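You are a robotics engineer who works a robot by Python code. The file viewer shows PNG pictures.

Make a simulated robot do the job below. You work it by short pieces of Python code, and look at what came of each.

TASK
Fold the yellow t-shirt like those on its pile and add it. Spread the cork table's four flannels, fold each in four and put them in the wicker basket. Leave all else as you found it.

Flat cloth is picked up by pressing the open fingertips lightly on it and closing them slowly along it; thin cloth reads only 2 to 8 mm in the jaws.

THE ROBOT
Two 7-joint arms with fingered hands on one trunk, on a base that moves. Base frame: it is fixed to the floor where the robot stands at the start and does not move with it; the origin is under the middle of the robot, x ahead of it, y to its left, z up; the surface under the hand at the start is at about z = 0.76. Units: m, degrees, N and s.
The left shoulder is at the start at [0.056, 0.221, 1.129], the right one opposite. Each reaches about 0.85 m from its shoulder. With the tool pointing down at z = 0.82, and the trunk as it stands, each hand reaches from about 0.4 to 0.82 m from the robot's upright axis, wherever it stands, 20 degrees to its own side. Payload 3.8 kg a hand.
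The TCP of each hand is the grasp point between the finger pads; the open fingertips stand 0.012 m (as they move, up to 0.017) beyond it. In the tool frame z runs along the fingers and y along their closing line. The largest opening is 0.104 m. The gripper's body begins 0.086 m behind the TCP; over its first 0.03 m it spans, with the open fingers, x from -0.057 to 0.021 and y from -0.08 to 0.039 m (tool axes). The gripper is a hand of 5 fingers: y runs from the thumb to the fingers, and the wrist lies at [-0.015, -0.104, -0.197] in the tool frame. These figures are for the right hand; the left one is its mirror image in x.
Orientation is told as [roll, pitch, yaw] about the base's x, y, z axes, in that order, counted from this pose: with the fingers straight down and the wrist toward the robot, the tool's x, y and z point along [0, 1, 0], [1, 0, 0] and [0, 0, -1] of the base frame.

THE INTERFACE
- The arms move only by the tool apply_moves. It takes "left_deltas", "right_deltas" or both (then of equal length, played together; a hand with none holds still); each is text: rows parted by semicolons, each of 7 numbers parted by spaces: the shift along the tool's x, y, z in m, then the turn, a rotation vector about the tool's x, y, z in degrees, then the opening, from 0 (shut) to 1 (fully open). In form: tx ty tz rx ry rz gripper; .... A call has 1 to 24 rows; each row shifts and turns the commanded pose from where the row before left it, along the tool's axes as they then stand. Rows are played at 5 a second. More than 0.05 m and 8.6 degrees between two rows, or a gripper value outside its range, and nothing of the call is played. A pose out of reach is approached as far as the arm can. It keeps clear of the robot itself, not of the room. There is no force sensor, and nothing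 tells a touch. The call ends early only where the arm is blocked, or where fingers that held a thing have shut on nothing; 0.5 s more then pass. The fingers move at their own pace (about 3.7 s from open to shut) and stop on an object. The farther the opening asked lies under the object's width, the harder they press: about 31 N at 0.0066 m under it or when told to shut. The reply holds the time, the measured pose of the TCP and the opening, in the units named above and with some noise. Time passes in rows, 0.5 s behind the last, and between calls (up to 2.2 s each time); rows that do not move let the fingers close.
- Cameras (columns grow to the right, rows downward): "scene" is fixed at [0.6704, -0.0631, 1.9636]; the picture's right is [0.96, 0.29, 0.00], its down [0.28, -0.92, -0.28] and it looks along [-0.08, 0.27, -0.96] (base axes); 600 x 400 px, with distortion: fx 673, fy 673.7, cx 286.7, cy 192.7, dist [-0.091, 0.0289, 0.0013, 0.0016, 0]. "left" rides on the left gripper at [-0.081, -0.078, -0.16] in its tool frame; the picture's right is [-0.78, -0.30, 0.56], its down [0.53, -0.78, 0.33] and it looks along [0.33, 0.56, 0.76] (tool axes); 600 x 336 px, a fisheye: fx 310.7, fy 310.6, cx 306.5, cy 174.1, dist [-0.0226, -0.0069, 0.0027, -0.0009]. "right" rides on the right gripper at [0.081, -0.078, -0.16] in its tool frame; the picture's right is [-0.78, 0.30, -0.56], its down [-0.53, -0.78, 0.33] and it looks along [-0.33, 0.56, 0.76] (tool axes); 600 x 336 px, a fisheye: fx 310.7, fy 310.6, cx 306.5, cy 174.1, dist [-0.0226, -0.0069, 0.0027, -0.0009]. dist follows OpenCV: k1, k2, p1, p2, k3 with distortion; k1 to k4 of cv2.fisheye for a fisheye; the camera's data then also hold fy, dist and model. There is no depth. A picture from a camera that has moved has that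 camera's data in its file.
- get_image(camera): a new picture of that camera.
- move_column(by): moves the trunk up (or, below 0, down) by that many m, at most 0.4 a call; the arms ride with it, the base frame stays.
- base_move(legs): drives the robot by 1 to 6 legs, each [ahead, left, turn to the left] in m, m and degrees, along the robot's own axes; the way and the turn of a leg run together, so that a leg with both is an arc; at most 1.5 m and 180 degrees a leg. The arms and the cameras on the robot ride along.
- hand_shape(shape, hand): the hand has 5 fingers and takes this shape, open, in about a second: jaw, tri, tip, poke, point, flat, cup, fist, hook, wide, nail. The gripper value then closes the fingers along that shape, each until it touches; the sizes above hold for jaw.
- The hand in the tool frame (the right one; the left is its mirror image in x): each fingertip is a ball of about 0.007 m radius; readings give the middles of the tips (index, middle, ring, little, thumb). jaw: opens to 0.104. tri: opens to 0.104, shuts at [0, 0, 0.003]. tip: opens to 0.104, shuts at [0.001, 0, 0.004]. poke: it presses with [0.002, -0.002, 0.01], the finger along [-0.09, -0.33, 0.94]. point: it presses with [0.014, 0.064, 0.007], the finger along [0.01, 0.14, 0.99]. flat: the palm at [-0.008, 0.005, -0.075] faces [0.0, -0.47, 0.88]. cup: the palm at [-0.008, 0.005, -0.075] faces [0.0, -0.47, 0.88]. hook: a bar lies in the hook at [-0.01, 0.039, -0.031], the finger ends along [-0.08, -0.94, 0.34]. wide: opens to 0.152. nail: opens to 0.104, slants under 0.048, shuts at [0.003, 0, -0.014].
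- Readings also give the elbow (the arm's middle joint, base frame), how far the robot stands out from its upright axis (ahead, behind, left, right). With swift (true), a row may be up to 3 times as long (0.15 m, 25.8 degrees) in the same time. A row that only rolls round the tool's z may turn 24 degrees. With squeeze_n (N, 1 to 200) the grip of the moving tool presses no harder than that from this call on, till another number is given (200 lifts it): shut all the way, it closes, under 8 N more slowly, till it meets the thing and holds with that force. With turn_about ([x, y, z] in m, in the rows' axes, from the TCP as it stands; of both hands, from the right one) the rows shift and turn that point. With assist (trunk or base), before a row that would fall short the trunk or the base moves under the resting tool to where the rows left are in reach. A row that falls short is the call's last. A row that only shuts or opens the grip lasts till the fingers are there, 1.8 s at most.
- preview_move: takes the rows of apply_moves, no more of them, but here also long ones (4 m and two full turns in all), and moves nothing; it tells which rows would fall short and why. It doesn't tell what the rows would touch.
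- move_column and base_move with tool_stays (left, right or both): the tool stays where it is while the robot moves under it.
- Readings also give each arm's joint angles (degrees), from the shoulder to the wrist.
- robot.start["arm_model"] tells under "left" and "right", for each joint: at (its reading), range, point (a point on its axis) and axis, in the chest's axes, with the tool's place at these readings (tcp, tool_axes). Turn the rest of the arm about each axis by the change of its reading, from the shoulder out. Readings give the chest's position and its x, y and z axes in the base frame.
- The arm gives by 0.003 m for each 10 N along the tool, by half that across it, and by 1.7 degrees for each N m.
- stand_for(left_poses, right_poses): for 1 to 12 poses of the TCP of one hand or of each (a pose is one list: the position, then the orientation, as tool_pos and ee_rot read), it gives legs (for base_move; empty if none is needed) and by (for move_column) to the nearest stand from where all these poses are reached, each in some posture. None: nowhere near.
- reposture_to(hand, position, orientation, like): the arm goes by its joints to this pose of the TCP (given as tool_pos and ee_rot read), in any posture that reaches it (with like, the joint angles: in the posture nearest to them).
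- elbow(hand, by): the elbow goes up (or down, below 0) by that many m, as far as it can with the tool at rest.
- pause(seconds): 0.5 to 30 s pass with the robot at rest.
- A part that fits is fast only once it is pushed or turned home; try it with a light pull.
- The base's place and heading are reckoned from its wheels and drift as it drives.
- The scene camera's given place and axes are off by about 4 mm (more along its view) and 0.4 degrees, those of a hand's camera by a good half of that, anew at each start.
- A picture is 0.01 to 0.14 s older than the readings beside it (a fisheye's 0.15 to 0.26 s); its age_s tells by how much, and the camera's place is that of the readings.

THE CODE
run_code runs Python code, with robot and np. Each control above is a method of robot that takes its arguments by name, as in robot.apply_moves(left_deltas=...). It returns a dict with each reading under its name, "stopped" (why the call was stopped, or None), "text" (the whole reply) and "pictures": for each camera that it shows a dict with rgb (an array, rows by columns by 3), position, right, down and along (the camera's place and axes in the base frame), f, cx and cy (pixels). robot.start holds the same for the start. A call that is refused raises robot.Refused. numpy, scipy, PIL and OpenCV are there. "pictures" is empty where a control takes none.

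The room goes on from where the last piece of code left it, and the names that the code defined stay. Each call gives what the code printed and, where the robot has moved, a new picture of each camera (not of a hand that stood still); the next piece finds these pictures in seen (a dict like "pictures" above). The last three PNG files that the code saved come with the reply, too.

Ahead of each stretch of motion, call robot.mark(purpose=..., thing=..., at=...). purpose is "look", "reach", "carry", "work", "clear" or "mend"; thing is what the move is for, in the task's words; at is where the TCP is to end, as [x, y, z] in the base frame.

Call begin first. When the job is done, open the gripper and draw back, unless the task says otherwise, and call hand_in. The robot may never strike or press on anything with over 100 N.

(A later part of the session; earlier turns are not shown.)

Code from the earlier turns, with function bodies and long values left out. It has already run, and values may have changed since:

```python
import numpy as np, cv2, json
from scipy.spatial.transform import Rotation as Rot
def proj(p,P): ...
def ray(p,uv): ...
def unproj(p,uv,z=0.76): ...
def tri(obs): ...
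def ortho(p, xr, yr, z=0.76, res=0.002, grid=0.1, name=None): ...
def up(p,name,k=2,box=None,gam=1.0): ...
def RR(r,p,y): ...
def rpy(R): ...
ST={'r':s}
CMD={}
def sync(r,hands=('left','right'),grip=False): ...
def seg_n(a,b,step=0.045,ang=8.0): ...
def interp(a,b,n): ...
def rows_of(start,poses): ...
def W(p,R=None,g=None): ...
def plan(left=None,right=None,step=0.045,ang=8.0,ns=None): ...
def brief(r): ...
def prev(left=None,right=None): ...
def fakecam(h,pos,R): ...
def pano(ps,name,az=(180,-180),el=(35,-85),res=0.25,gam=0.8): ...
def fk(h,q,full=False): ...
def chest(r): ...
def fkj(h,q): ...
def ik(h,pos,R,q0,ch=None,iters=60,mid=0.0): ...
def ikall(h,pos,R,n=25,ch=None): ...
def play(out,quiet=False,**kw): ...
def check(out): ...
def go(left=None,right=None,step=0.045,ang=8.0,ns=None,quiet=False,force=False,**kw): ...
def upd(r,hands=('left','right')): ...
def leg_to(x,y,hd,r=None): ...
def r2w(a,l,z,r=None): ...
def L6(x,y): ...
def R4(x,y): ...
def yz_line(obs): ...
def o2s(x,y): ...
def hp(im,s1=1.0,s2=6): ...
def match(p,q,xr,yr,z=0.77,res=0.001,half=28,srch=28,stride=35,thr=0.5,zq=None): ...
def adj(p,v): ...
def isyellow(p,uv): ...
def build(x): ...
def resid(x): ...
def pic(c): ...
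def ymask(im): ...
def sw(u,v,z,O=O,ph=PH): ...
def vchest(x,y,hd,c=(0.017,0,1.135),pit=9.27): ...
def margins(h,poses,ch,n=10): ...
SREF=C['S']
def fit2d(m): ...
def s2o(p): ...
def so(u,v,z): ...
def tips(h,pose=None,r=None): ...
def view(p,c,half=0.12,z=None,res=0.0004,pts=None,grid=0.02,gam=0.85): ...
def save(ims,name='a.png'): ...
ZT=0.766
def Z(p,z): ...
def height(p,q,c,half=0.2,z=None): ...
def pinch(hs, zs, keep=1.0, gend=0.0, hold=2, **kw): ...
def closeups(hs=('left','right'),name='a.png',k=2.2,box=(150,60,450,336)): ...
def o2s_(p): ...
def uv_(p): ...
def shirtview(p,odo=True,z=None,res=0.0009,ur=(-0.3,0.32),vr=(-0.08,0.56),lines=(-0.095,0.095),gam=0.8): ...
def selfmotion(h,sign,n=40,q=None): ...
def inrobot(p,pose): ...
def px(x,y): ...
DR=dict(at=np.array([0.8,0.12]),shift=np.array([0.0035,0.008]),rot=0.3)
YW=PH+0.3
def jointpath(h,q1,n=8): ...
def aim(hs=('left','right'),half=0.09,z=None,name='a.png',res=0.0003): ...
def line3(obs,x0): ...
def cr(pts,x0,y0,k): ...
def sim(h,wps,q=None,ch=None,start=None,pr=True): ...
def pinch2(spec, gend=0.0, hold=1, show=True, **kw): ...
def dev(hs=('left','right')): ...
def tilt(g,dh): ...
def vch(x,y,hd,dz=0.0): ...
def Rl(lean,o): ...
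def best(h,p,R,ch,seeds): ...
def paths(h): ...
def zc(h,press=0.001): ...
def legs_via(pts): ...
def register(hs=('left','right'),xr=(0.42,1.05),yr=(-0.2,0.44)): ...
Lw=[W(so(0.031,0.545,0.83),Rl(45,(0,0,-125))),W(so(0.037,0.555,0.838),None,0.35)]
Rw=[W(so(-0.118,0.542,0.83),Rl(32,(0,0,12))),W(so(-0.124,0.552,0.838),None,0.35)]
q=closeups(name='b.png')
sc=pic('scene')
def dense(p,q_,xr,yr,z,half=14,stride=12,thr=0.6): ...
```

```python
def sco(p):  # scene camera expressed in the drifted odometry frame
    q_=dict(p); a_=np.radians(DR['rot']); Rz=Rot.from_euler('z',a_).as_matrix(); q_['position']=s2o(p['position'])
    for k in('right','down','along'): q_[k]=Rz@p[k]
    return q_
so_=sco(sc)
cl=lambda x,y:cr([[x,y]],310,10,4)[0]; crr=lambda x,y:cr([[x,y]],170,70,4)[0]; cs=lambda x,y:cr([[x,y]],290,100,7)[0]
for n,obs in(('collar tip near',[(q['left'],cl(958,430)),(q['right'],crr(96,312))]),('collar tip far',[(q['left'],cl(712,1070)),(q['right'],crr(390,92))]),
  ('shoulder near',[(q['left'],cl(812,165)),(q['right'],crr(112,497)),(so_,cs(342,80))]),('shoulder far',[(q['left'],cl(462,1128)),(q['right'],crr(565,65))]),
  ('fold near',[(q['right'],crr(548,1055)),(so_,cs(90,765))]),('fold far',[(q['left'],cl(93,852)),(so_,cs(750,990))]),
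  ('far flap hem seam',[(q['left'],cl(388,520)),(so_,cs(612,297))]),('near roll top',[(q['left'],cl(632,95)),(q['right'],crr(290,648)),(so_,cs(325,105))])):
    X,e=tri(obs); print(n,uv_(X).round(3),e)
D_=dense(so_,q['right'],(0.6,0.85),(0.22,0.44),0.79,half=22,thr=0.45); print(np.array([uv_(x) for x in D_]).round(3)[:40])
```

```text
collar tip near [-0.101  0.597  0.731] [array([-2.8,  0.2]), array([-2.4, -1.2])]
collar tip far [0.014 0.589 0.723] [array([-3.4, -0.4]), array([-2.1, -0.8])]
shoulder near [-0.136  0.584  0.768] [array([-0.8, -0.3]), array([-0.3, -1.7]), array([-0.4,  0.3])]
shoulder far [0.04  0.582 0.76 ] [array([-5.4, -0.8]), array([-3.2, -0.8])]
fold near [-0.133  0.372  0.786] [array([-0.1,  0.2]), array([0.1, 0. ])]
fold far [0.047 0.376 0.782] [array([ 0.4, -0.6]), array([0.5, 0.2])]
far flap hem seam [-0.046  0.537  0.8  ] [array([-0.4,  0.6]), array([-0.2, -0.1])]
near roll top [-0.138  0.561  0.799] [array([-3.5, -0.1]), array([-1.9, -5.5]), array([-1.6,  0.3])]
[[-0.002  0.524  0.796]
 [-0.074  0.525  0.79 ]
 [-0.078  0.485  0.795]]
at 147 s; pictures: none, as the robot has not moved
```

```python
robot.mark(purpose="work",thing="yellow t-shirt",at=list(so(-0.005,0.62,0.80)))
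ol=(0,-12,-100); orr=Rl(5,(0,-1.5,15))
Lw=[W(so(-0.003,0.50,0.835),ol,0.12),W(so(-0.003,0.495,0.801)),W(so(-0.003,0.56,0.799)),W(so(-0.003,0.615,0.795))]
Rw=[W(so(-0.096,0.495,0.835),orr,0.33),W(so(-0.096,0.49,0.801)),W(so(-0.096,0.555,0.799)),W(so(-0.096,0.61,0.795))]
sim('left',Lw);sim('right',Rw)
r=go(left=Lw,right=Rw,step=[0.03,0.015,0.015,0.015])
q=closeups(name='b.png')
save([shirtview(pic('scene'),False,vr=(0.3,0.66),ur=(-0.2,0.12),res=0.0005,lines=(-0.133,0.045))])
```

```text
left [0.752 0.385 0.835] [   0.  -12. -100.] [ 68  43 -33  78  96 -80 -54] err 0.000 marg 23
   left [0.751 0.38  0.801] [   0.  -12. -100.] [ 65  42 -34  76  95 -77 -57] err 0.000 marg 37
   left [0.755 0.445 0.799] [   0.  -12. -100.] [ 59  50 -29  79 100 -79 -61] err 0.000 marg 35
   left [0.757 0.5   0.795] [   0.  -12. -100.] [ 54  56 -25  79 105 -81 -67] err 0.000 marg 33
   right [0.659 0.385 0.835] [-5. -0. 15.] [ 99   6 -83  88  55 -70  40] err 0.000 marg 12
   right [0.658 0.38  0.801] [-5. -0. 15.] [ 96   7 -85  88  52 -67  41] err 0.000 marg 30
   right [0.662 0.445 0.799] [-5. -0. 15.] [ 96  -3 -86  82  50 -68  45] err 0.000 marg 19
   right [0.664 0.5   0.795] [-5. -0. 15.] [ 96 -13 -87  74  49 -69  47] err 0.000 marg 9
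t 150.6 stopped: None | base [0.1031, 0.4893, -28.0] trunk [-0.129, 0.327]
  left [0.7572, 0.4996, 0.7953] [0.2, -12.2, -100.0] w 0.0116 q [53.8, 55.2, -24.4, 79.3, 104.6, -81.4, -66.6]
  right [0.6641, 0.4994, 0.7939] [-4.9, -0.2, 15.2] w 0.034 q [95.1, -13.0, -87.3, 73.7, 48.4, -68.5, 47.0]
at 151 s; pictures: scene, right, left, b.png, a.png
```

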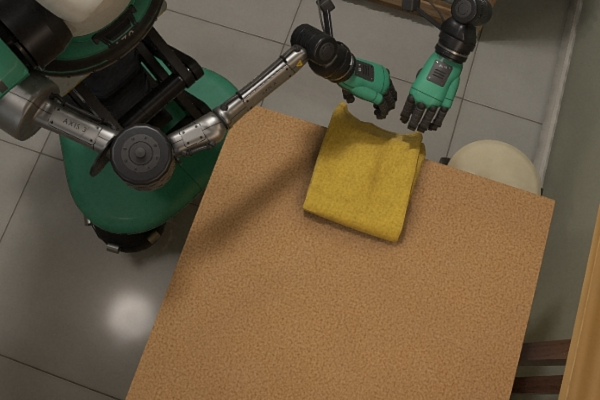

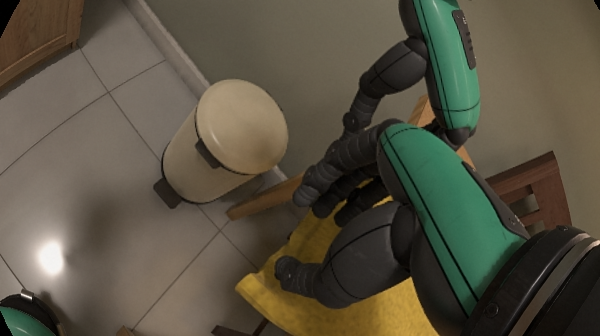

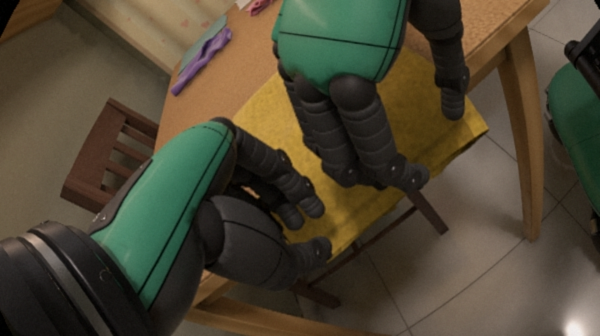

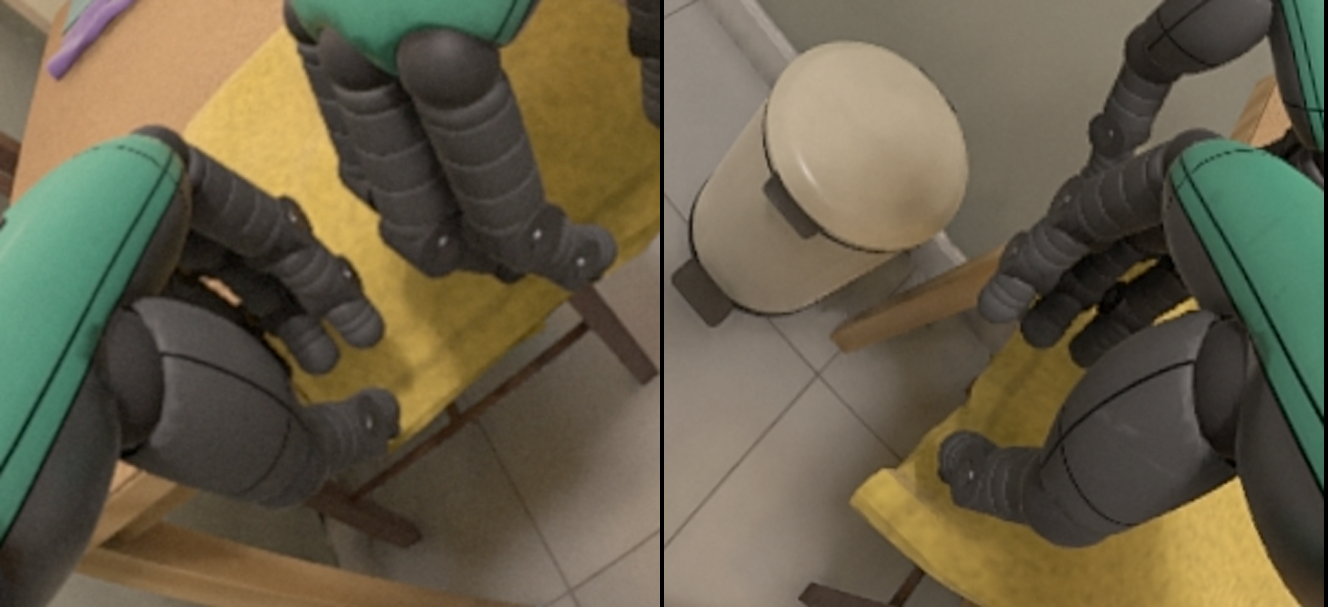

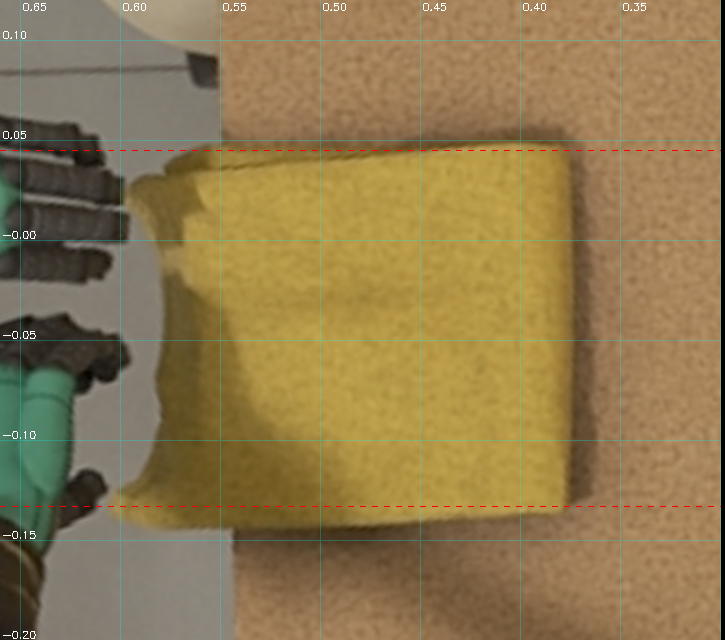

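```python
def RG(pitch,lean,yaw):  # lean>0: wrist swings to the hand's own left about the closing line
    return RR(0,pitch,yaw)@Rot.from_euler('y',-lean,degrees=True).as_matrix()
YP=YW-90
Rt=RG(-70,25,YP); print('check wrist dir for lean +25 (facing -y, left is +x):',(Rt@np.array([0,-0.104,-0.197])).round(3))
def segdist_box(p0,p1,lo,hi):
    t=np.linspace(0,1,12)[:,None]; P=p0+(p1-p0)*t; return np.linalg.norm(np.maximum(0,np.maximum(lo-P,P-hi)),axis=1).min()
def clear(h,q_,st):
    ch=vch(0,0,0,st[3]); pts=ch[0]+fk(h,q_,True)[2]@ch[1].T; k=-st[3]/0.08
    d1=segdist_box(pts[3],pts[5],np.array([-0.1,-0.13,0.3]),np.array([0.2,0.13,0.79-0.07*k]))
    d2=segdist_box(pts[3],pts[5],np.array([-0.2,-0.16,0.75]),np.array([0.10+0.035*k,0.16,1.2]))
    return min(d1,d2)-0.05
def bestc(h,p,R,st,n=8):
    res=ikall(h,p,R,n=n,ch=vch(*st)); b=None
    for m,q_ in res:
        sc_=min(m,clear(h,q_,st)*500)
        if b is None or sc_>b[0]: b=(round(sc_),q_.round().astype(int).tolist())
    return b
for st in ((0.28,0.88,-50,-0.08),(0.28,0.90,-35,-0.08),(0.2,0.85,-35,-0.08),(0.36,0.92,-45,-0.08)):
  for ll,lr in((20,-30),(10,-40)):
    print(st,ll,lr,'L',bestc('left',so(0.016,0.56,0.76),RG(-68,ll,YP),st),'R',bestc('right',so(-0.106,0.56,0.76),RG(-68,lr,YP),st))
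```

```text
check wrist dir for lean +25 (facing -y, left is +x): [ 0.093  0.199 -0.037]
(0.28, 0.88, -50, -0.08) 20 -30 L (60, [59, 38, -64, 62, 12, 53, 54]) R (6, [37, 8, -68, 86, -85, -84, 106])
(0.28, 0.88, -50, -0.08) 10 -40 L (61, [46, 38, -47, 73, 4, 41, 48]) R (13, [39, 15, -71, 91, -84, -80, 114])
(0.28, 0.9, -35, -0.08) 20 -30 L (9, [71, -8, -3, 11, 113, -75, -114]) R (22, [33, 25, -61, 99, -80, -93, 105])
(0.28, 0.9, -35, -0.08) 10 -40 L (37, [76, 14, -91, 46, 35, 51, 40]) R (20, [43, 35, -75, 102, -73, -95, 116])
(0.2, 0.85, -35, -0.08) 20 -30 L None R (16, [47, 11, -72, 81, -74, -99, 106])
(0.2, 0.85, -35, -0.08) 10 -40 L (24, [64, 4, -22, 26, -45, 68, 67]) R (24, [40, 15, -66, 86, -81, -88, 112])
(0.36, 0.92, -45, -0.08) 20 -30 L (49, [59, 26, -66, 64, 10, 44, 50]) R (-22, [-1, -3, -25, 105, -123, -48, 117])
(0.36, 0.92, -45, -0.08) 10 -40 L (26, [33, 4, -18, 74, 122, -43, -104]) R (25, [40, 39, -76, 107, -77, -89, 119])
at 151 s; pictures: none, as the robot has not moved
```

```python
stP=(0.32,0.90,-42,-0.08); ch=vch(*stP); c0,R0c=chest(ST['r'])
def ride(pose,ch_from,ch_to): M=ch_to[1]@ch_from[1].T; return [ch_to[0]+M@(pose[0]-ch_from[0]),M@pose[1],pose[2]]
GU={'left':0.016,'right':-0.106}; LE={'left':12,'right':-35}
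for h in('left','right'):
    print(h); st0=ride(CMD[h],(c0,R0c),ch); u=GU[h]
    wp=[W(so(u,0.68,0.76),RG(-68,LE[h],YP)),W(so(u,0.56,0.75)),W(so(u,0.567,0.775)),W(so(u,0.53,0.92),RG(-45,LE[h],YP)),W(so(u,0.48,1.06),RG(-30,LE[h],YP))]
    qq,cur=sim(h,wp,ch=ch,start=st0)
    print('  clear',round(clear(h,qq,stP),3))
    # bring in front of the robot
    X,Y,H=stP[:3]; rr={'robot x, y, heading':(X,Y,H)}; l=(0.061 if h=='left' else -0.061)
    wp=[W(r2w(0.58,l+0.05,1.06,rr),RG(-35,LE[h],H-12)),W(r2w(0.60,l+0.05,0.95,rr),RG(-30,LE[h],H-12)),W(r2w(0.76,l+0.02,0.80,rr),RG(-15,LE[h],H-12))]
    sim(h,wp,q=qq,ch=ch,start=cur)
```

```text
left
   left [0.78  0.564 0.76 ] [-12. -68. -93.] [ 22  18 -11  87 128 -53 -97] err 0.000 marg 35
   left [0.774 0.444 0.75 ] [-12. -68. -93.] [  40    5  -17   64  125  -51 -105] err 0.000 marg 27
   left [0.774 0.451 0.775] [-12. -68. -93.] [  38    7  -18   71  124  -48 -100] err 0.000 marg 30
   left [0.772 0.414 0.92 ] [-12. -45. -93.] [ 72  27 -50  86  94 -30 -27] err 0.000 marg 36
   left [0.77  0.364 1.06 ] [-12. -30. -93.] [102  13 -55  61  91 -52 -10] err 0.000 marg 35
  clear 0.215
   left [0.825 0.594 1.06 ] [-12. -35. -54.] [ 95  62 -56 126  51 -58  58] err 0.000 marg 17
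   left [0.84  0.581 0.95 ] [-12. -30. -54.] [ 85  62 -62 124  40 -51  61] err 0.000 marg 17
   left [0.939 0.452 0.8  ] [-12. -15. -54.] [ 87  30 -73  69  56 -40  35] err 0.000 marg 27
right
   right [0.658 0.57  0.76 ] [ 35. -68. -93.] [  51   17  -96  100  -73 -115  105] err 0.000 marg 0
   right [0.652 0.45  0.75 ] [ 35. -68. -93.] [  55   31  -92  101  -65 -105  117] err 0.000 marg 3
   right [0.652 0.457 0.775] [ 35. -68. -93.] [  56   32  -91  105  -65 -105  113] err 0.000 marg 9
   right [0.65 0.42 0.92] [ 35. -45. -93.] [  64   39  -67  131  -30 -105   99] err 0.000 marg 10
   right [0.648 0.37  1.06 ] [ 35. -30. -93.] [  78   35  -41  126    3 -109   85] err 0.000 marg 5
  clear 0.189
   right [0.744 0.504 1.06 ] [ 35. -35. -54.] [ 76  30 -43 127  17 -80  76] err 0.000 marg 10
   right [0.759 0.49  0.95 ] [ 35. -30. -54.] [ 63  34 -48 124   9 -69  80] err 0.000 marg 17
   right [0.857 0.361 0.8  ] [ 35. -15. -54.] [ 70  23 -52  75  28 -42  67] err 0.000 marg 27
at 151 s; pictures: none, as the robot has not moved
```

```python
robot.mark(purpose="reach",thing="yellow t-shirt",at=list(so(0.016,0.567,0.775)))
r=upd(robot.base_move(legs=[leg_to(0.32,0.90,-42)]))
LE={'left':10,'right':-40}
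Lw=[W(so(0.03,0.70,0.78),RG(-66,LE['left'],YP),0.8)]; Rw=[W(so(-0.11,0.68,0.78),RG(-66,LE['right'],YP),0.8)]
sim('left',Lw); sim('right',Rw); print(check(plan(Lw,Rw)))
```

```text
t 158.4 stopped: stopped in leg 1: the robot was blocked (the scanner: something stands in the base's way); the commanded pose is now the measured one | base [0.3084, 0.8807, -40.9] trunk [-0.13, 0.327]
  left [0.9441, 0.7423, 0.7954] [0.1, -12.1, -113.3] w 0.0116 q [54.0, 55.2, -24.4, 79.1, 104.5, -81.5, -66.6]
  right [0.8527, 0.7634, 0.7944] [-4.9, -0.3, 2.0] w 0.034 q [95.1, -12.9, -87.3, 73.8, 48.4, -68.5, 47.1]
t: 158.4
left_tool_pos: [0.9441, 0.7423, 0.7954]
left_ee_rot: [0.1, -12.1, -113.3]
left_width: 0.0116
left_shape: jaw
left_fingertips: [[-0.0053, 0.0136, 0.0041], [0.0115, 0.0136, 0.0038], [0.0266, 0.0145, 0.0004], [0.042, 0.0154, -0.0117], [0.0003, -0.0134, 0.0029]]
left_joint angles: [54.0, 55.2, -24.4, 79.1, 104.5, -81.5, -66.6]
left_elbow: [0.768, 1.0811, 0.9149]
right_tool_pos: [0.8527, 0.7634, 0.7944]
right_ee_rot: [-4.9, -0.3, 2.0]
right_width: 0.034
right_shape: jaw
right_fingertips: [[0.0057, 0.0241, 0.0037], [-0.0111, 0.0252, 0.0048], [-0.0281, 0.0244, 0.0006], [-0.0427, 0.0276, -0.012], [-0.0001, -0.0248, 0.003]]
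right_joint angles: [95.1, -12.9, -87.3, 73.8, 48.4, -68.5, 47.1]
right_elbow: [0.496, 0.5491, 0.987]
trunk travel left (down, up): [-0.13, 0.327]
robot x, y, heading: [0.3084, 0.8807, -40.9]
stands out: [0.64, 0.39, 0.52, 0.32]
chest position: [0.3438, 0.8487, 1.0485]
chest axes: [[0.7266, -0.6296, -0.2751], [0.6548, 0.7558, -0.0002], [0.208, -0.18, 0.9614]]
stopped in leg 1: the robot was blocked (the scanner: something stands in the base's way); the commanded pose is now the measured one
   left [0.795 0.583 0.78 ] [-10. -66. -93.] [ 21  23  -9  91 129 -52 -92] err 0.000 marg 35
   right [0.654 0.57  0.78 ] [ 40. -66. -93.] [  54   17  -98  104  -71 -115  106] err 0.000 marg 0
True
at 158 s; pictures: scene, right, left
```

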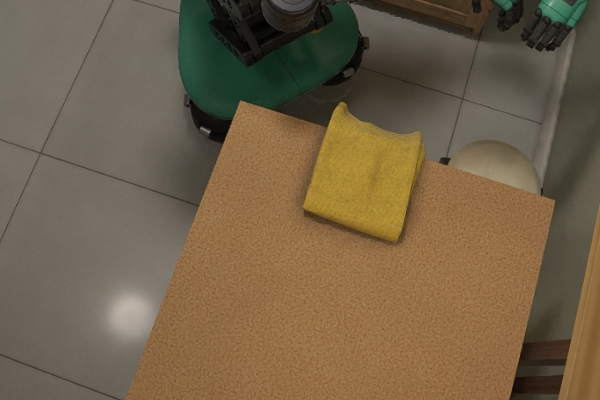

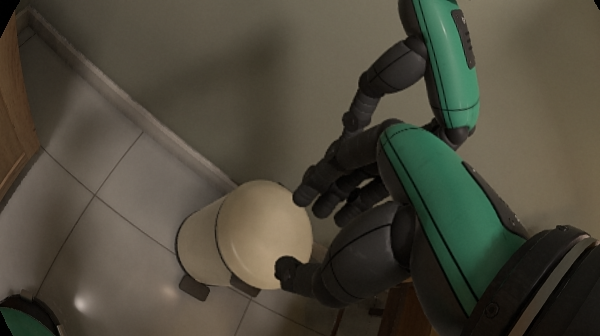

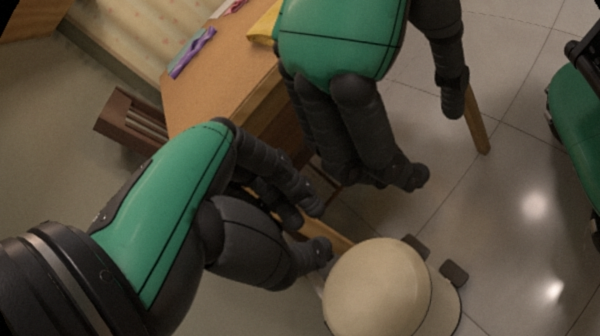

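```python
def sim(h,wps,q=None,ch=None,start=None,pr=True):
    q=np.array(ST['r'][h+'_joint angles'] if q is None else q,float); cur=start or CMD[h]; c_,Rc_=ch if ch is not None else chest(ST['r'])
    for b in wps:
        tg=[b[j] if b[j] is not None else cur[j] for j in range(3)]; worst=0;mm=99;E=[]
        for p,R,g in interp(cur,tg,seg_n(cur,tg)):
            q,e,m=ik(h,p,R,q,ch); worst=max(worst,e); mm=min(mm,m); E.append(c_+Rc_@fk(h,q,True)[2][3])
        cur=tg
        if pr: print('  ',h,np.round(tg[0],3),q.round().astype(int),'err %.3f marg %d'%(worst,mm),'elbow',E[-1].round(2),'ymax %.2f'%max(e_[1] for e_ in E))
    return q,cur
for h,w in(('left',Lw),('right',Rw)):
    u=GU[h]; sim(h,w+[W(so(u,0.56,0.75)),W(so(u,0.567,0.775)),W(so(u,0.53,0.92),RG(-45,LE[h],YP)),W(so(u,0.48,1.06),RG(-30,LE[h],YP))])
```

```text
left [0.795 0.583 0.78 ] [ 21  23  -9  91 129 -52 -92] err 0.000 marg 35 elbow [0.63 1.04 0.77] ymax 1.10
   left [0.774 0.444 0.75 ] [  39    7  -18   67  124  -49 -102] err 0.000 marg 30 elbow [0.64 0.92 0.78] ymax 1.01
   left [0.774 0.451 0.775] [ 38  10 -19  73 123 -46 -97] err 0.000 marg 32 elbow [0.64 0.93 0.78] ymax 0.93
   left [0.772 0.414 0.92 ] [ 70  29 -49  88  93 -30 -28] err 0.000 marg 38 elbow [0.77 0.93 0.9 ] ymax 0.95
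   left [0.77  0.364 1.06 ] [101  14 -55  64  89 -53 -10] err 0.000 marg 37 elbow [0.77 0.84 1.03] ymax 0.91
   right [0.654 0.57  0.78 ] [  54   17  -98  104  -71 -115  106] err 0.000 marg 0 elbow [0.32 0.5  0.81] ymax 0.52
   right [0.652 0.45  0.75 ] [  56   31  -94  101  -64 -104  121] err 0.000 marg 3 elbow [0.27 0.45 0.83] ymax 0.48
   right [0.652 0.457 0.775] [  58   32  -94  106  -64 -105  117] err 0.000 marg 10 elbow [0.27 0.44 0.84] ymax 0.44
   right [0.65 0.42 0.92] [  66   40  -71  131  -31 -103  105] err 0.000 marg 11 elbow [0.26 0.4  0.89] ymax 0.43
   right [0.648 0.37  1.06 ] [  79   38  -45  128    4 -107   93] err 0.000 marg 8 elbow [0.29 0.39 0.95] ymax 0.40
at 158 s; pictures: none, as the robot has not moved
```

```python
r=go(left=Lw,right=Rw)
q={c:pic(c) for c in('left','right')}
up(q['left'],'a.png',2.2,gam=0.7); up(q['right'],'b.png',2.2,gam=0.7)
```

```text
t 161.4 stopped: None | base [0.3084, 0.8807, -40.9] trunk [-0.13, 0.327]
  left [0.7949, 0.583, 0.7799] [-9.6, -65.8, -93.2] w 0.0847 q [21.2, 22.6, -7.9, 91.5, 126.9, -52.5, -91.6]
  right [0.6538, 0.5706, 0.7804] [40.0, -66.1, -92.8] w 0.0847 q [53.8, 17.3, -98.5, 104.2, -70.8, -115.1, 105.9]
at 161 s; pictures: scene, right, left, a.png, b.png
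```

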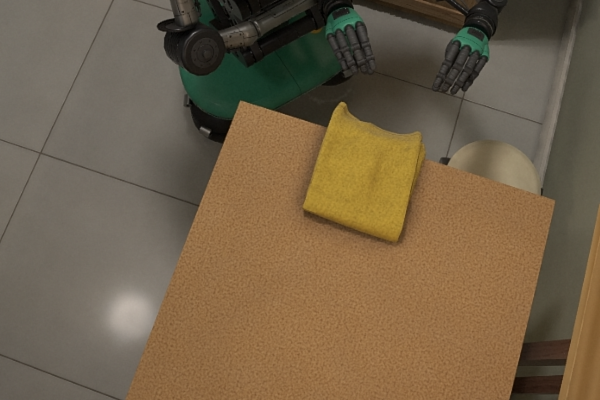

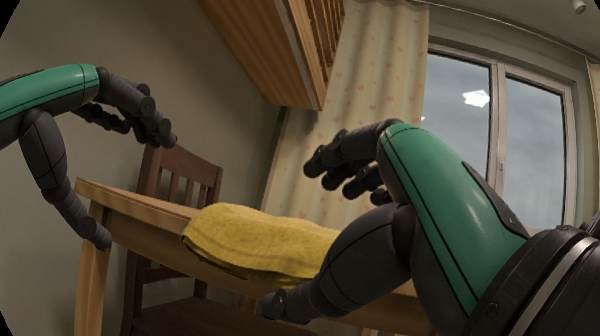

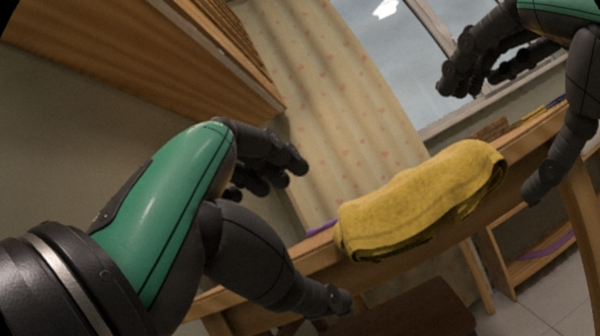

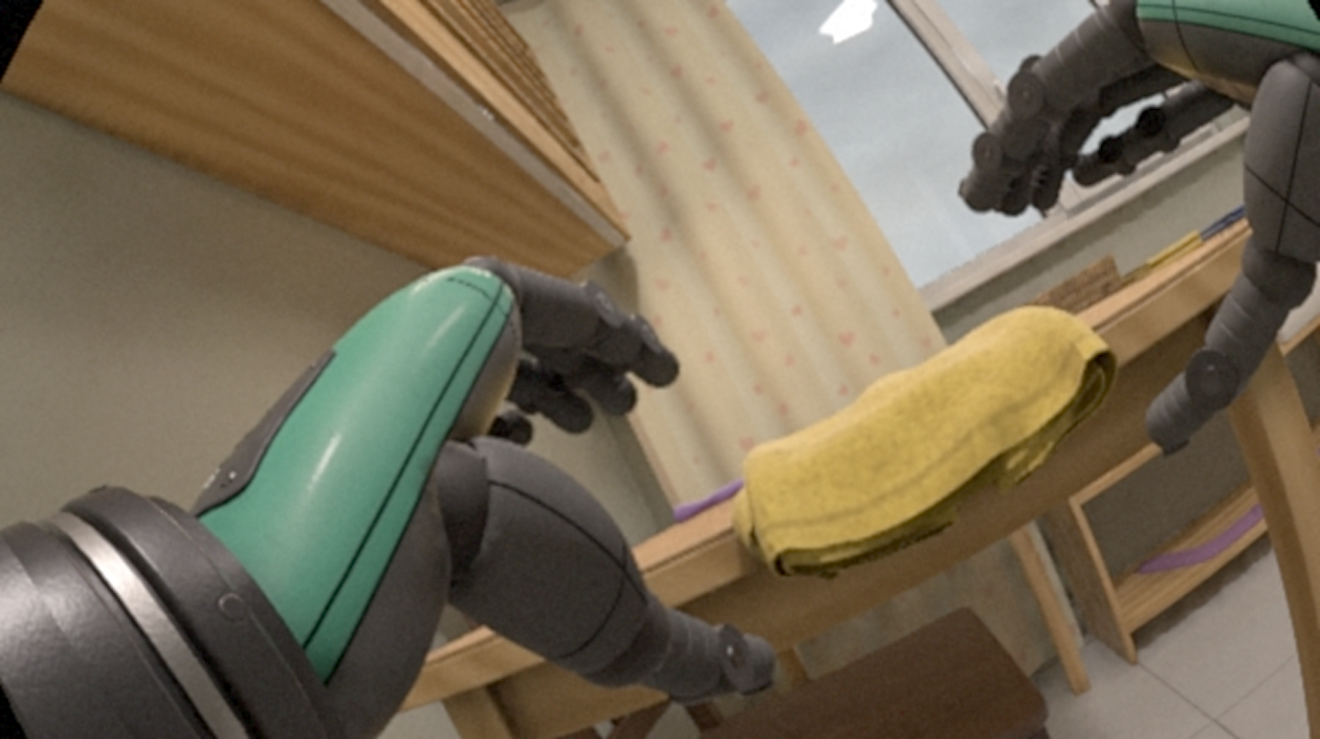

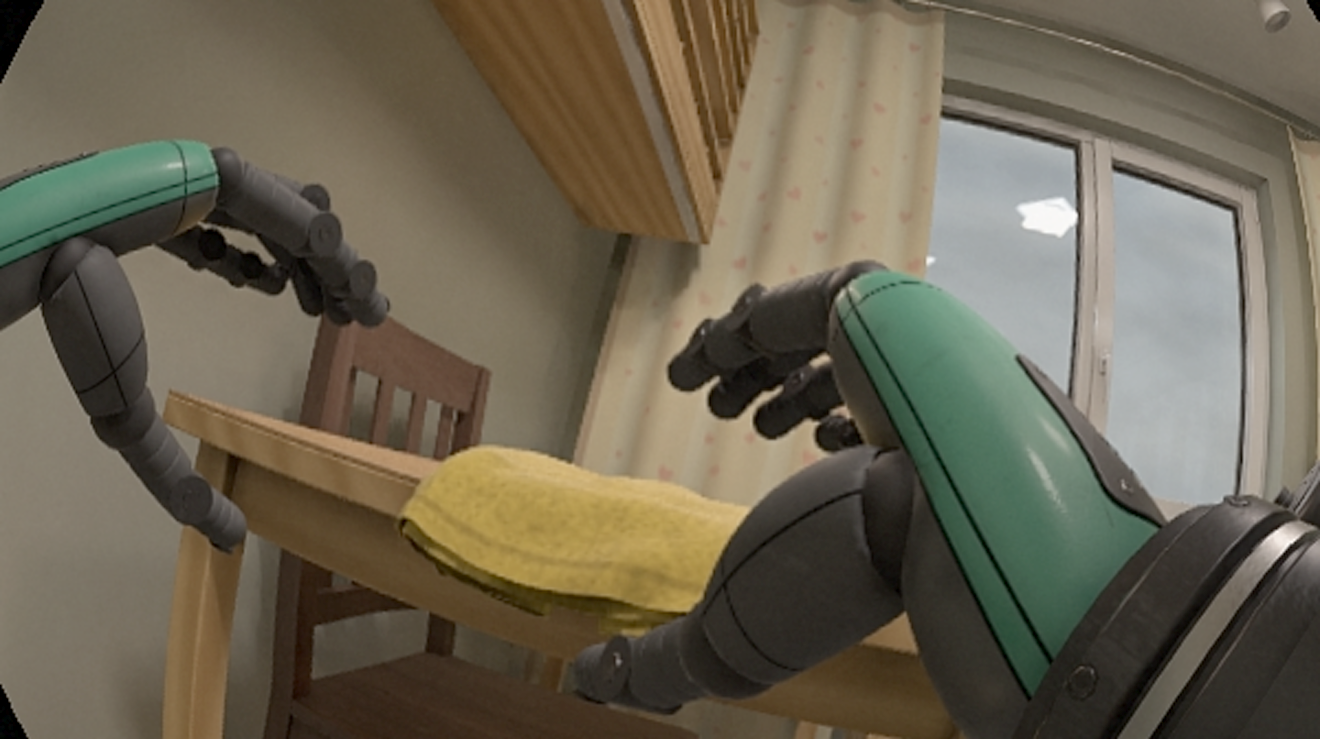

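```python
sc=pic('scene'); im=cv2.resize(sc['rgb'][0:170,300:510],None,fx=6,fy=6,interpolation=cv2.INTER_CUBIC); im=(255*(im/255.)**0.6).astype(np.uint8)
for h in('left','right'):
    for t in tips(h):
        u_,v_=proj(sc,o2s_(t))[0]; cv2.circle(im,(int((u_-300+0.5)*6),int((v_+0.5)*6)),22,(255,0,0),1)
save(im,'c.png')
up(q['left'],'a.png',6,box=(310,120,530,280),gam=0.7); up(q['right'],'b.png',6,box=(150,180,360,310),gam=0.6)
```

```text
at 161 s; pictures: c.png, a.png, b.png
```

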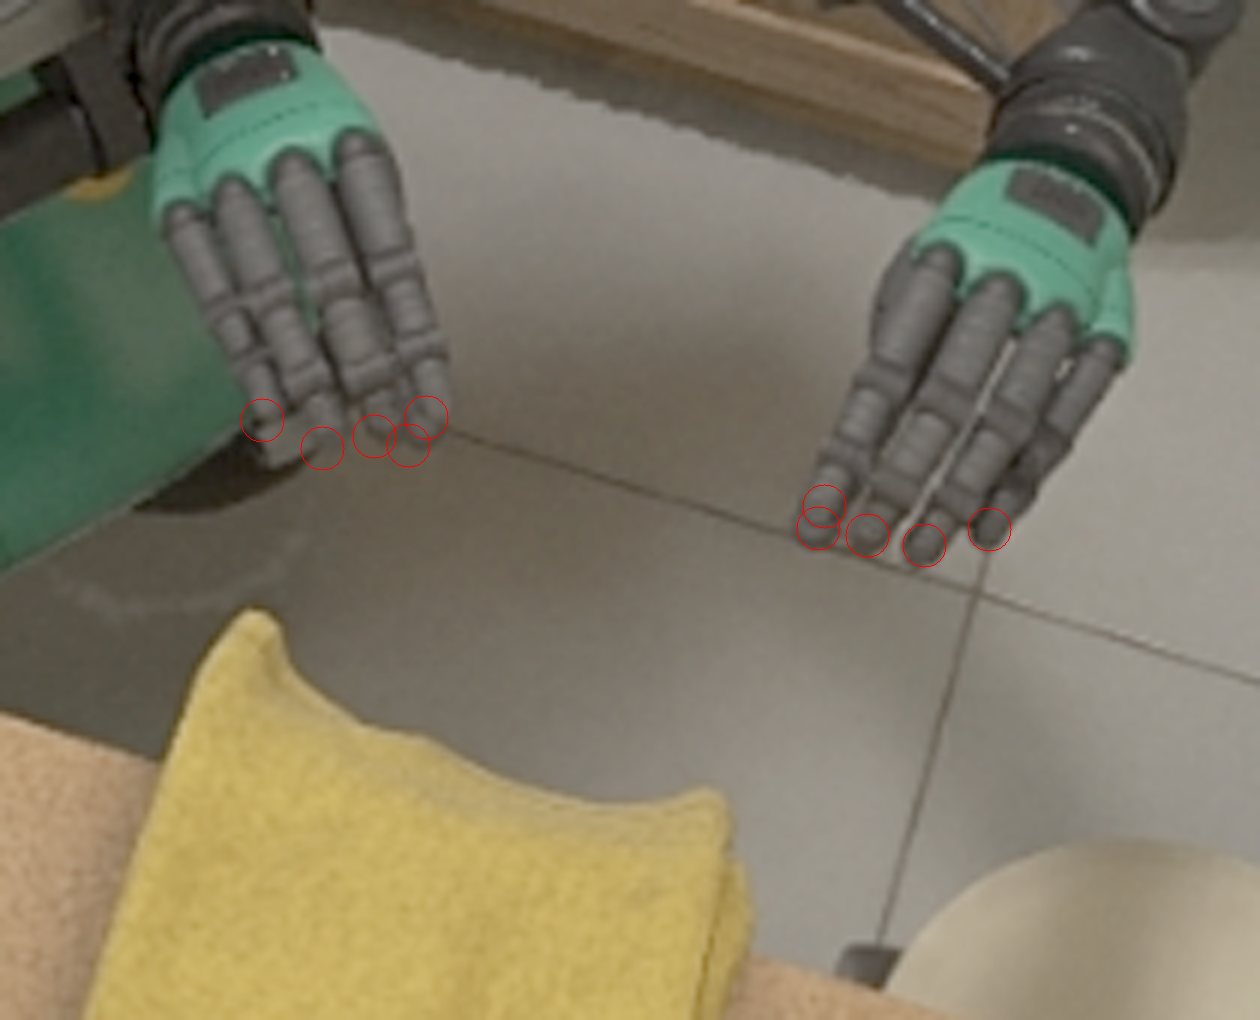

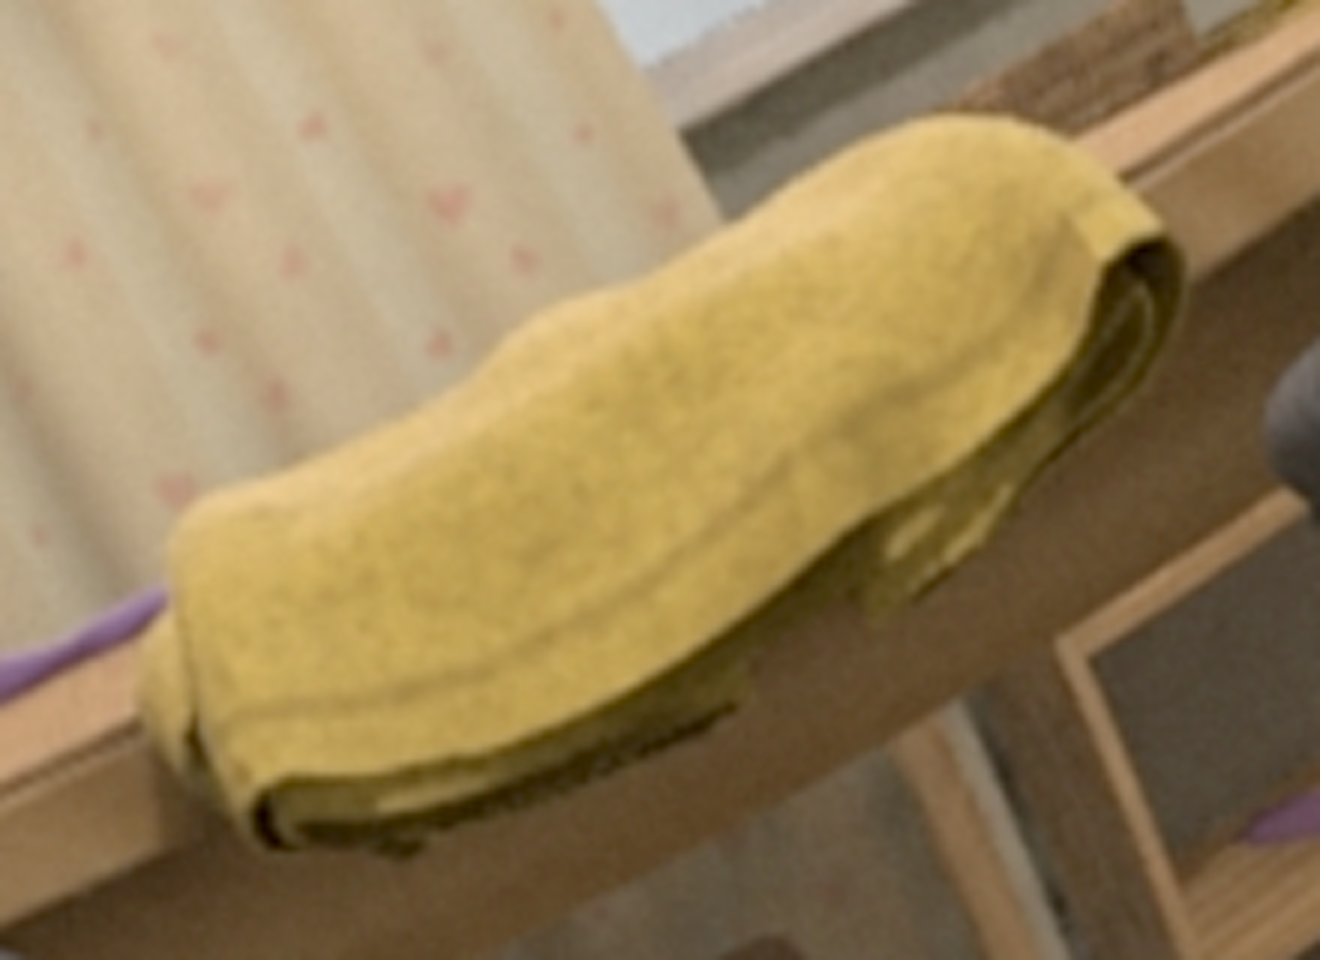

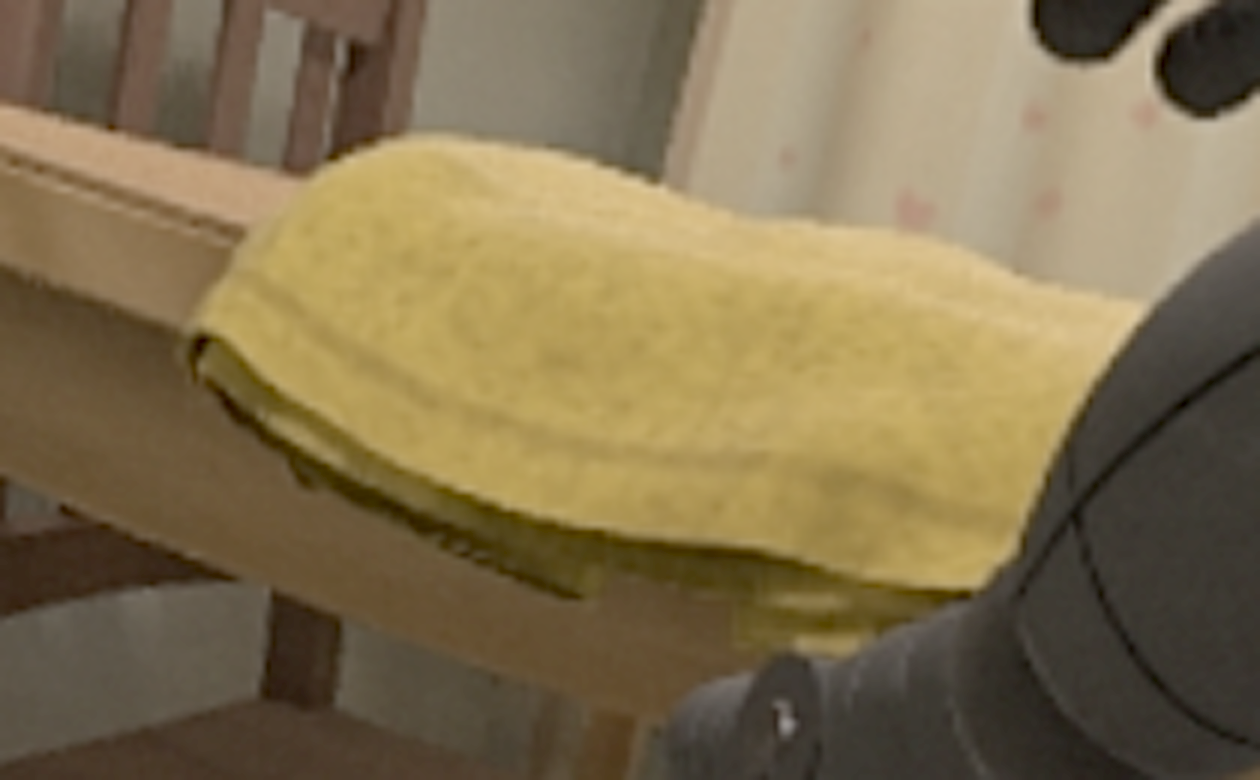

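```python
cl=lambda x,y:cr([[x,y]],310,120,6)[0]; crr=lambda x,y:cr([[x,y]],150,180,6)[0]; cs=lambda x,y:cr([[x,y]],300,0,6)[0]; so_=sco(sc)
for n,obs in(('far hem corner',[(q['left'],cl(268,795)),(q['right'],crr(202,335))]),('far collar tip',[(q['left'],cl(408,853)),(q['right'],crr(305,487))]),
 ('far flap seam',[(q['left'],cl(745,700)),(q['right'],crr(590,597))]),('near flap seam',[(q['left'],cl(865,615)),(q['right'],crr(738,645))]),
 ('near hem corner',[(q['left'],cl(1145,238)),(so_,cs(255,610))]),('far hem corner s',[(q['left'],cl(268,795)),(so_,cs(712,790))])):
    X,e=tri(obs); print(n,uv_(X).round(3),e)
def on_v(p,uv,v):
    d=ray(p,uv)[0]; a_=uv_(p['position']); b_=uv_(p['position']+d); t=(v-a_[1])/(b_[1]-a_[1]); return (a_+(b_-a_)*t).round(3)
for v in(0.545,0.55,0.555): print(v,'edge top',on_v(q['left'],cl(0,790),v),on_v(q['left'],cl(1300,55),v),on_v(q['right'],crr(100,187),v),'edge bottom',on_v(q['left'],cl(50,908),v))
print('far-left table corner',on_v(q['right'],(170/2.2,392/2.2),0.556),'scene:',uv_(s2o(unproj(SREF,(555,200.5),ZT)[0])).round(3))
for v in(0.57,0.585): print(v,'near collar tip',on_v(q['left'],cl(1010,505),v),'top',on_v(q['left'],cl(960,115),v-0.02),on_v(q['left'],cl(250,495),v-0.02))
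```

```text
far hem corner [0.03  0.596 0.742] [array([-0.7, -1.1]), array([-0.3,  1.1])]
far collar tip [0.017 0.569 0.718] [array([-0.5, -0.8]), array([-0.2,  0.8])]
far flap seam [-0.046  0.579  0.717] [array([-1. , -1.8]), array([-0.5,  1.9])]
near flap seam [-0.071  0.574  0.718] [array([-0.4, -0.6]), array([-0.1,  0.7])]
near hem corner [-0.135  0.613  0.752] [array([ 1.2, -1.3]), array([0.6, 0.6])]
far hem corner s [0.025 0.61  0.742] [array([ 1.7, -0.6]), array([0.9, 0.2])]
0.545 edge top [0.085 0.545 0.757] [-0.211  0.545  0.758] [0.098 0.545 0.758] edge bottom [0.087 0.545 0.732]
0.55 edge top [0.083 0.55  0.758] [-0.209  0.55   0.759] [0.094 0.55  0.759] edge bottom [0.085 0.55  0.733]
0.555 edge top [0.082 0.555 0.758] [-0.206  0.555  0.759] [0.091 0.555 0.759] edge bottom [0.083 0.555 0.734]
far-left table corner [0.301 0.556 0.756] scene: [0.306 0.557 0.766]
0.57 near collar tip [-0.104  0.57   0.72 ] top [-0.136  0.55   0.783] [0.015 0.55  0.786]
0.585 near collar tip [-0.1    0.585  0.722] top [-0.131  0.565  0.783] [0.014 0.565 0.785]
at 161 s; pictures: none, as the robot has not moved
```

```python
RP={h:RG(-66,LE[h],YP) for h in('left','right')}
def by_thumb(h,v,z,g):
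    t=so(GU[h],v,z); return W(t-RP[h]@np.array([0,-(0.0075+0.052*g),0.003]),RP[h],g)
Lw=[by_thumb('left',0.625,0.700,1.0),by_thumb('left',0.558,0.701,1.0)]
Rw=[by_thumb('right',0.62,0.700,1.0),by_thumb('right',0.555,0.701,1.0)]
r=go(left=Lw,right=Rw,step=[0.025,0.015],ns=[4,0]); dev()
q={c:pic(c) for c in('left','right')}
up(q['left'],'a.png',2.2,gam=0.7); up(q['right'],'b.png',2.2,gam=0.7)
```

```text
t 164.4 stopped: None | base [0.3084, 0.8807, -40.9] trunk [-0.13, 0.327]
  left [0.7727, 0.4201, 0.7564] [-10.0, -65.8, -92.9] w 0.0945 q [42.0, 3.4, -17.1, 62.4, 120.8, -49.2, -102.0]
  right [0.6481, 0.4237, 0.7567] [40.0, -66.1, -92.9] w 0.0945 q [44.7, 34.1, -78.6, 102.5, -71.8, -92.8, 118.3]
left meas-cmd mm [-0.3 -0.5 -0.2] w 0.0945 [[-0.0058, 0.0579, 0.0036], [0.0101, 0.0587, 0.0038], [0.0003, -0.0589, 0.0015]]
right meas-cmd mm [-0.5  0.5  0.4] w 0.0945 [[0.0067, 0.058, 0.0019], [-0.0107, 0.0592, 0.0047], [-0.0001, -0.0585, 0.0003]]
at 164 s; pictures: scene, right, left, a.png, b.png
```

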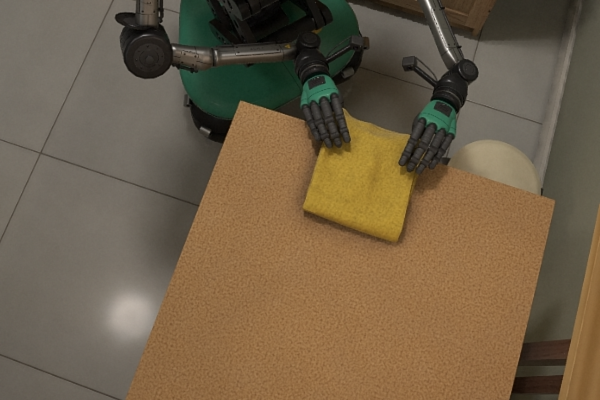

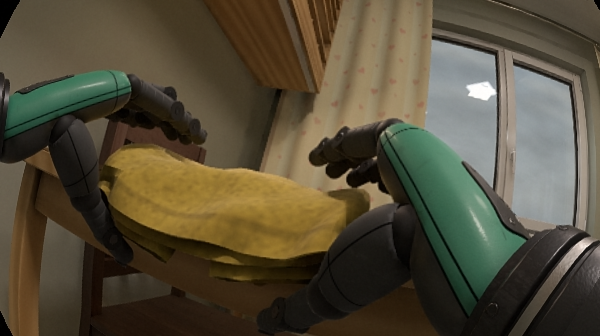

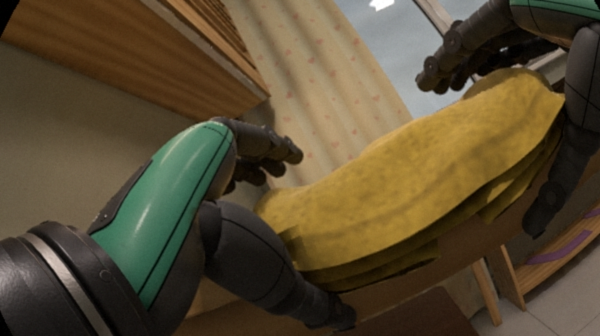

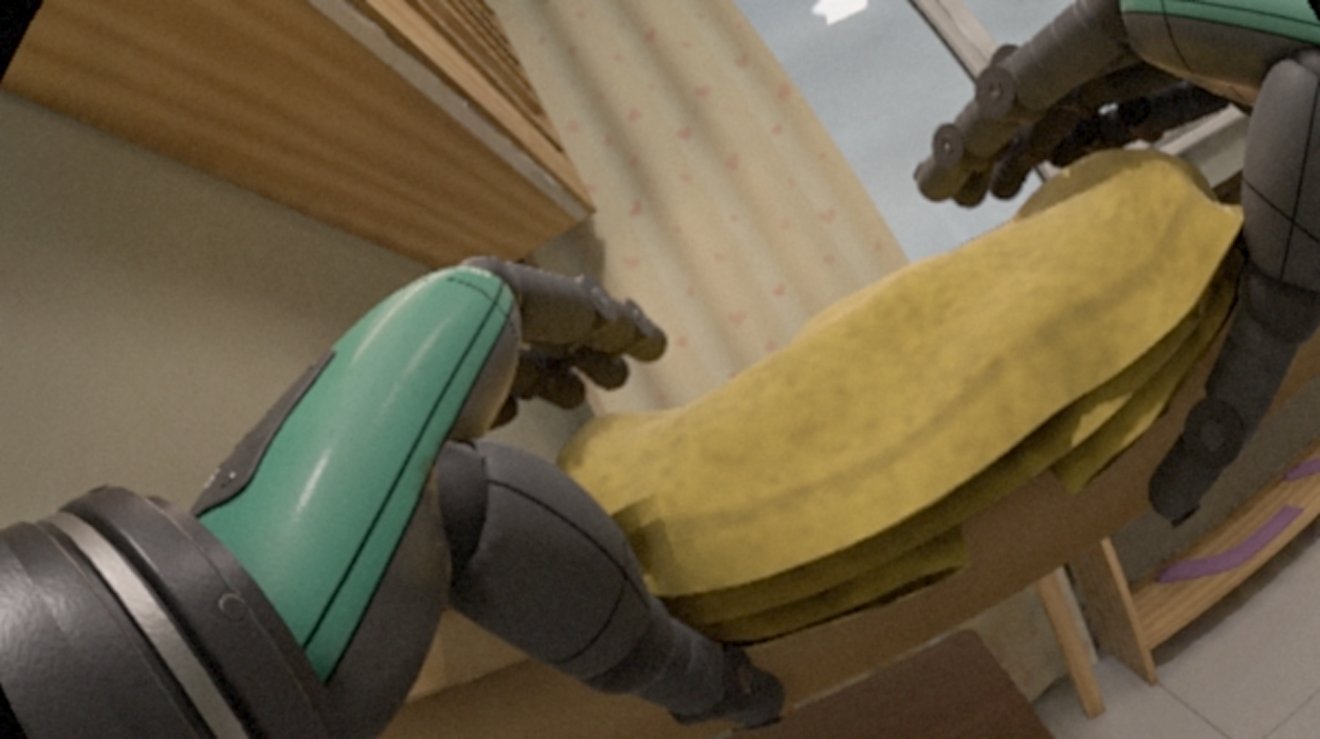

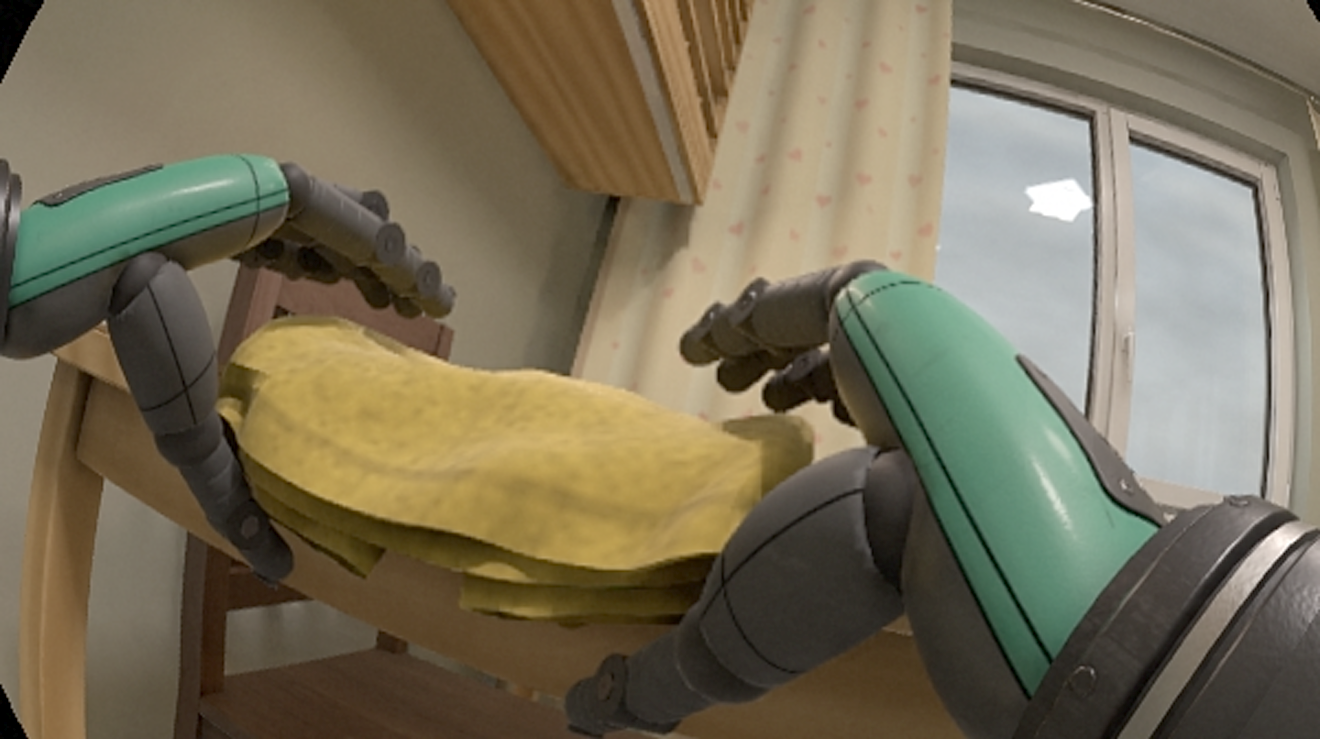

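```python
RP={h:RG(-84,LE[h],YP) for h in('left','right')}
Lw=[by_thumb('left',0.552,0.702,0.85)]; Rw=[by_thumb('right',0.549,0.702,0.85)]
sim('left',Lw); sim('right',Rw)
r=go(left=Lw,right=Rw,ang=5); dev()
q={c:pic(c) for c in('left','right')}
up(q['left'],'a.png',2.2,gam=0.6); up(q['right'],'b.png',2.2,gam=0.6)
```

```text
left [0.774 0.434 0.754] [  47   -4   -6   40  133  -72 -125] err 0.000 marg 18 elbow [0.63 0.86 0.8 ] ymax 0.89
   right [0.649 0.436 0.754] [ 46  31 -84  91 -86 -96 117] err 0.000 marg 18 elbow [0.25 0.47 0.81] ymax 0.47
t 167.7 stopped: None | base [0.3084, 0.8807, -40.9] trunk [-0.13, 0.327]
  left [0.7739, 0.4333, 0.7531] [-10.7, -84.2, -92.0] w 0.087 q [47.3, -2.5, -10.7, 39.6, 138.3, -70.8, -126.9]
  right [0.6484, 0.4373, 0.7537] [42.1, -84.1, -95.2] w 0.0901 q [46.1, 30.7, -84.2, 90.9, -86.5, -96.6, 116.7]
left meas-cmd mm [ 0.2 -0.3 -0.6] w 0.087 [[-0.0055, 0.0477, 0.0037], [0.0106, 0.0511, 0.004], [-0.0004, -0.0469, 0.0042]]
right meas-cmd mm [-0.8  1.1  0. ] w 0.0901 [[0.0065, 0.0444, 0.0052], [-0.011, 0.0509, 0.0041], [0.0001, -0.0415, 0.0061]]
at 168 s; pictures: scene, right, left, a.png, b.png
```

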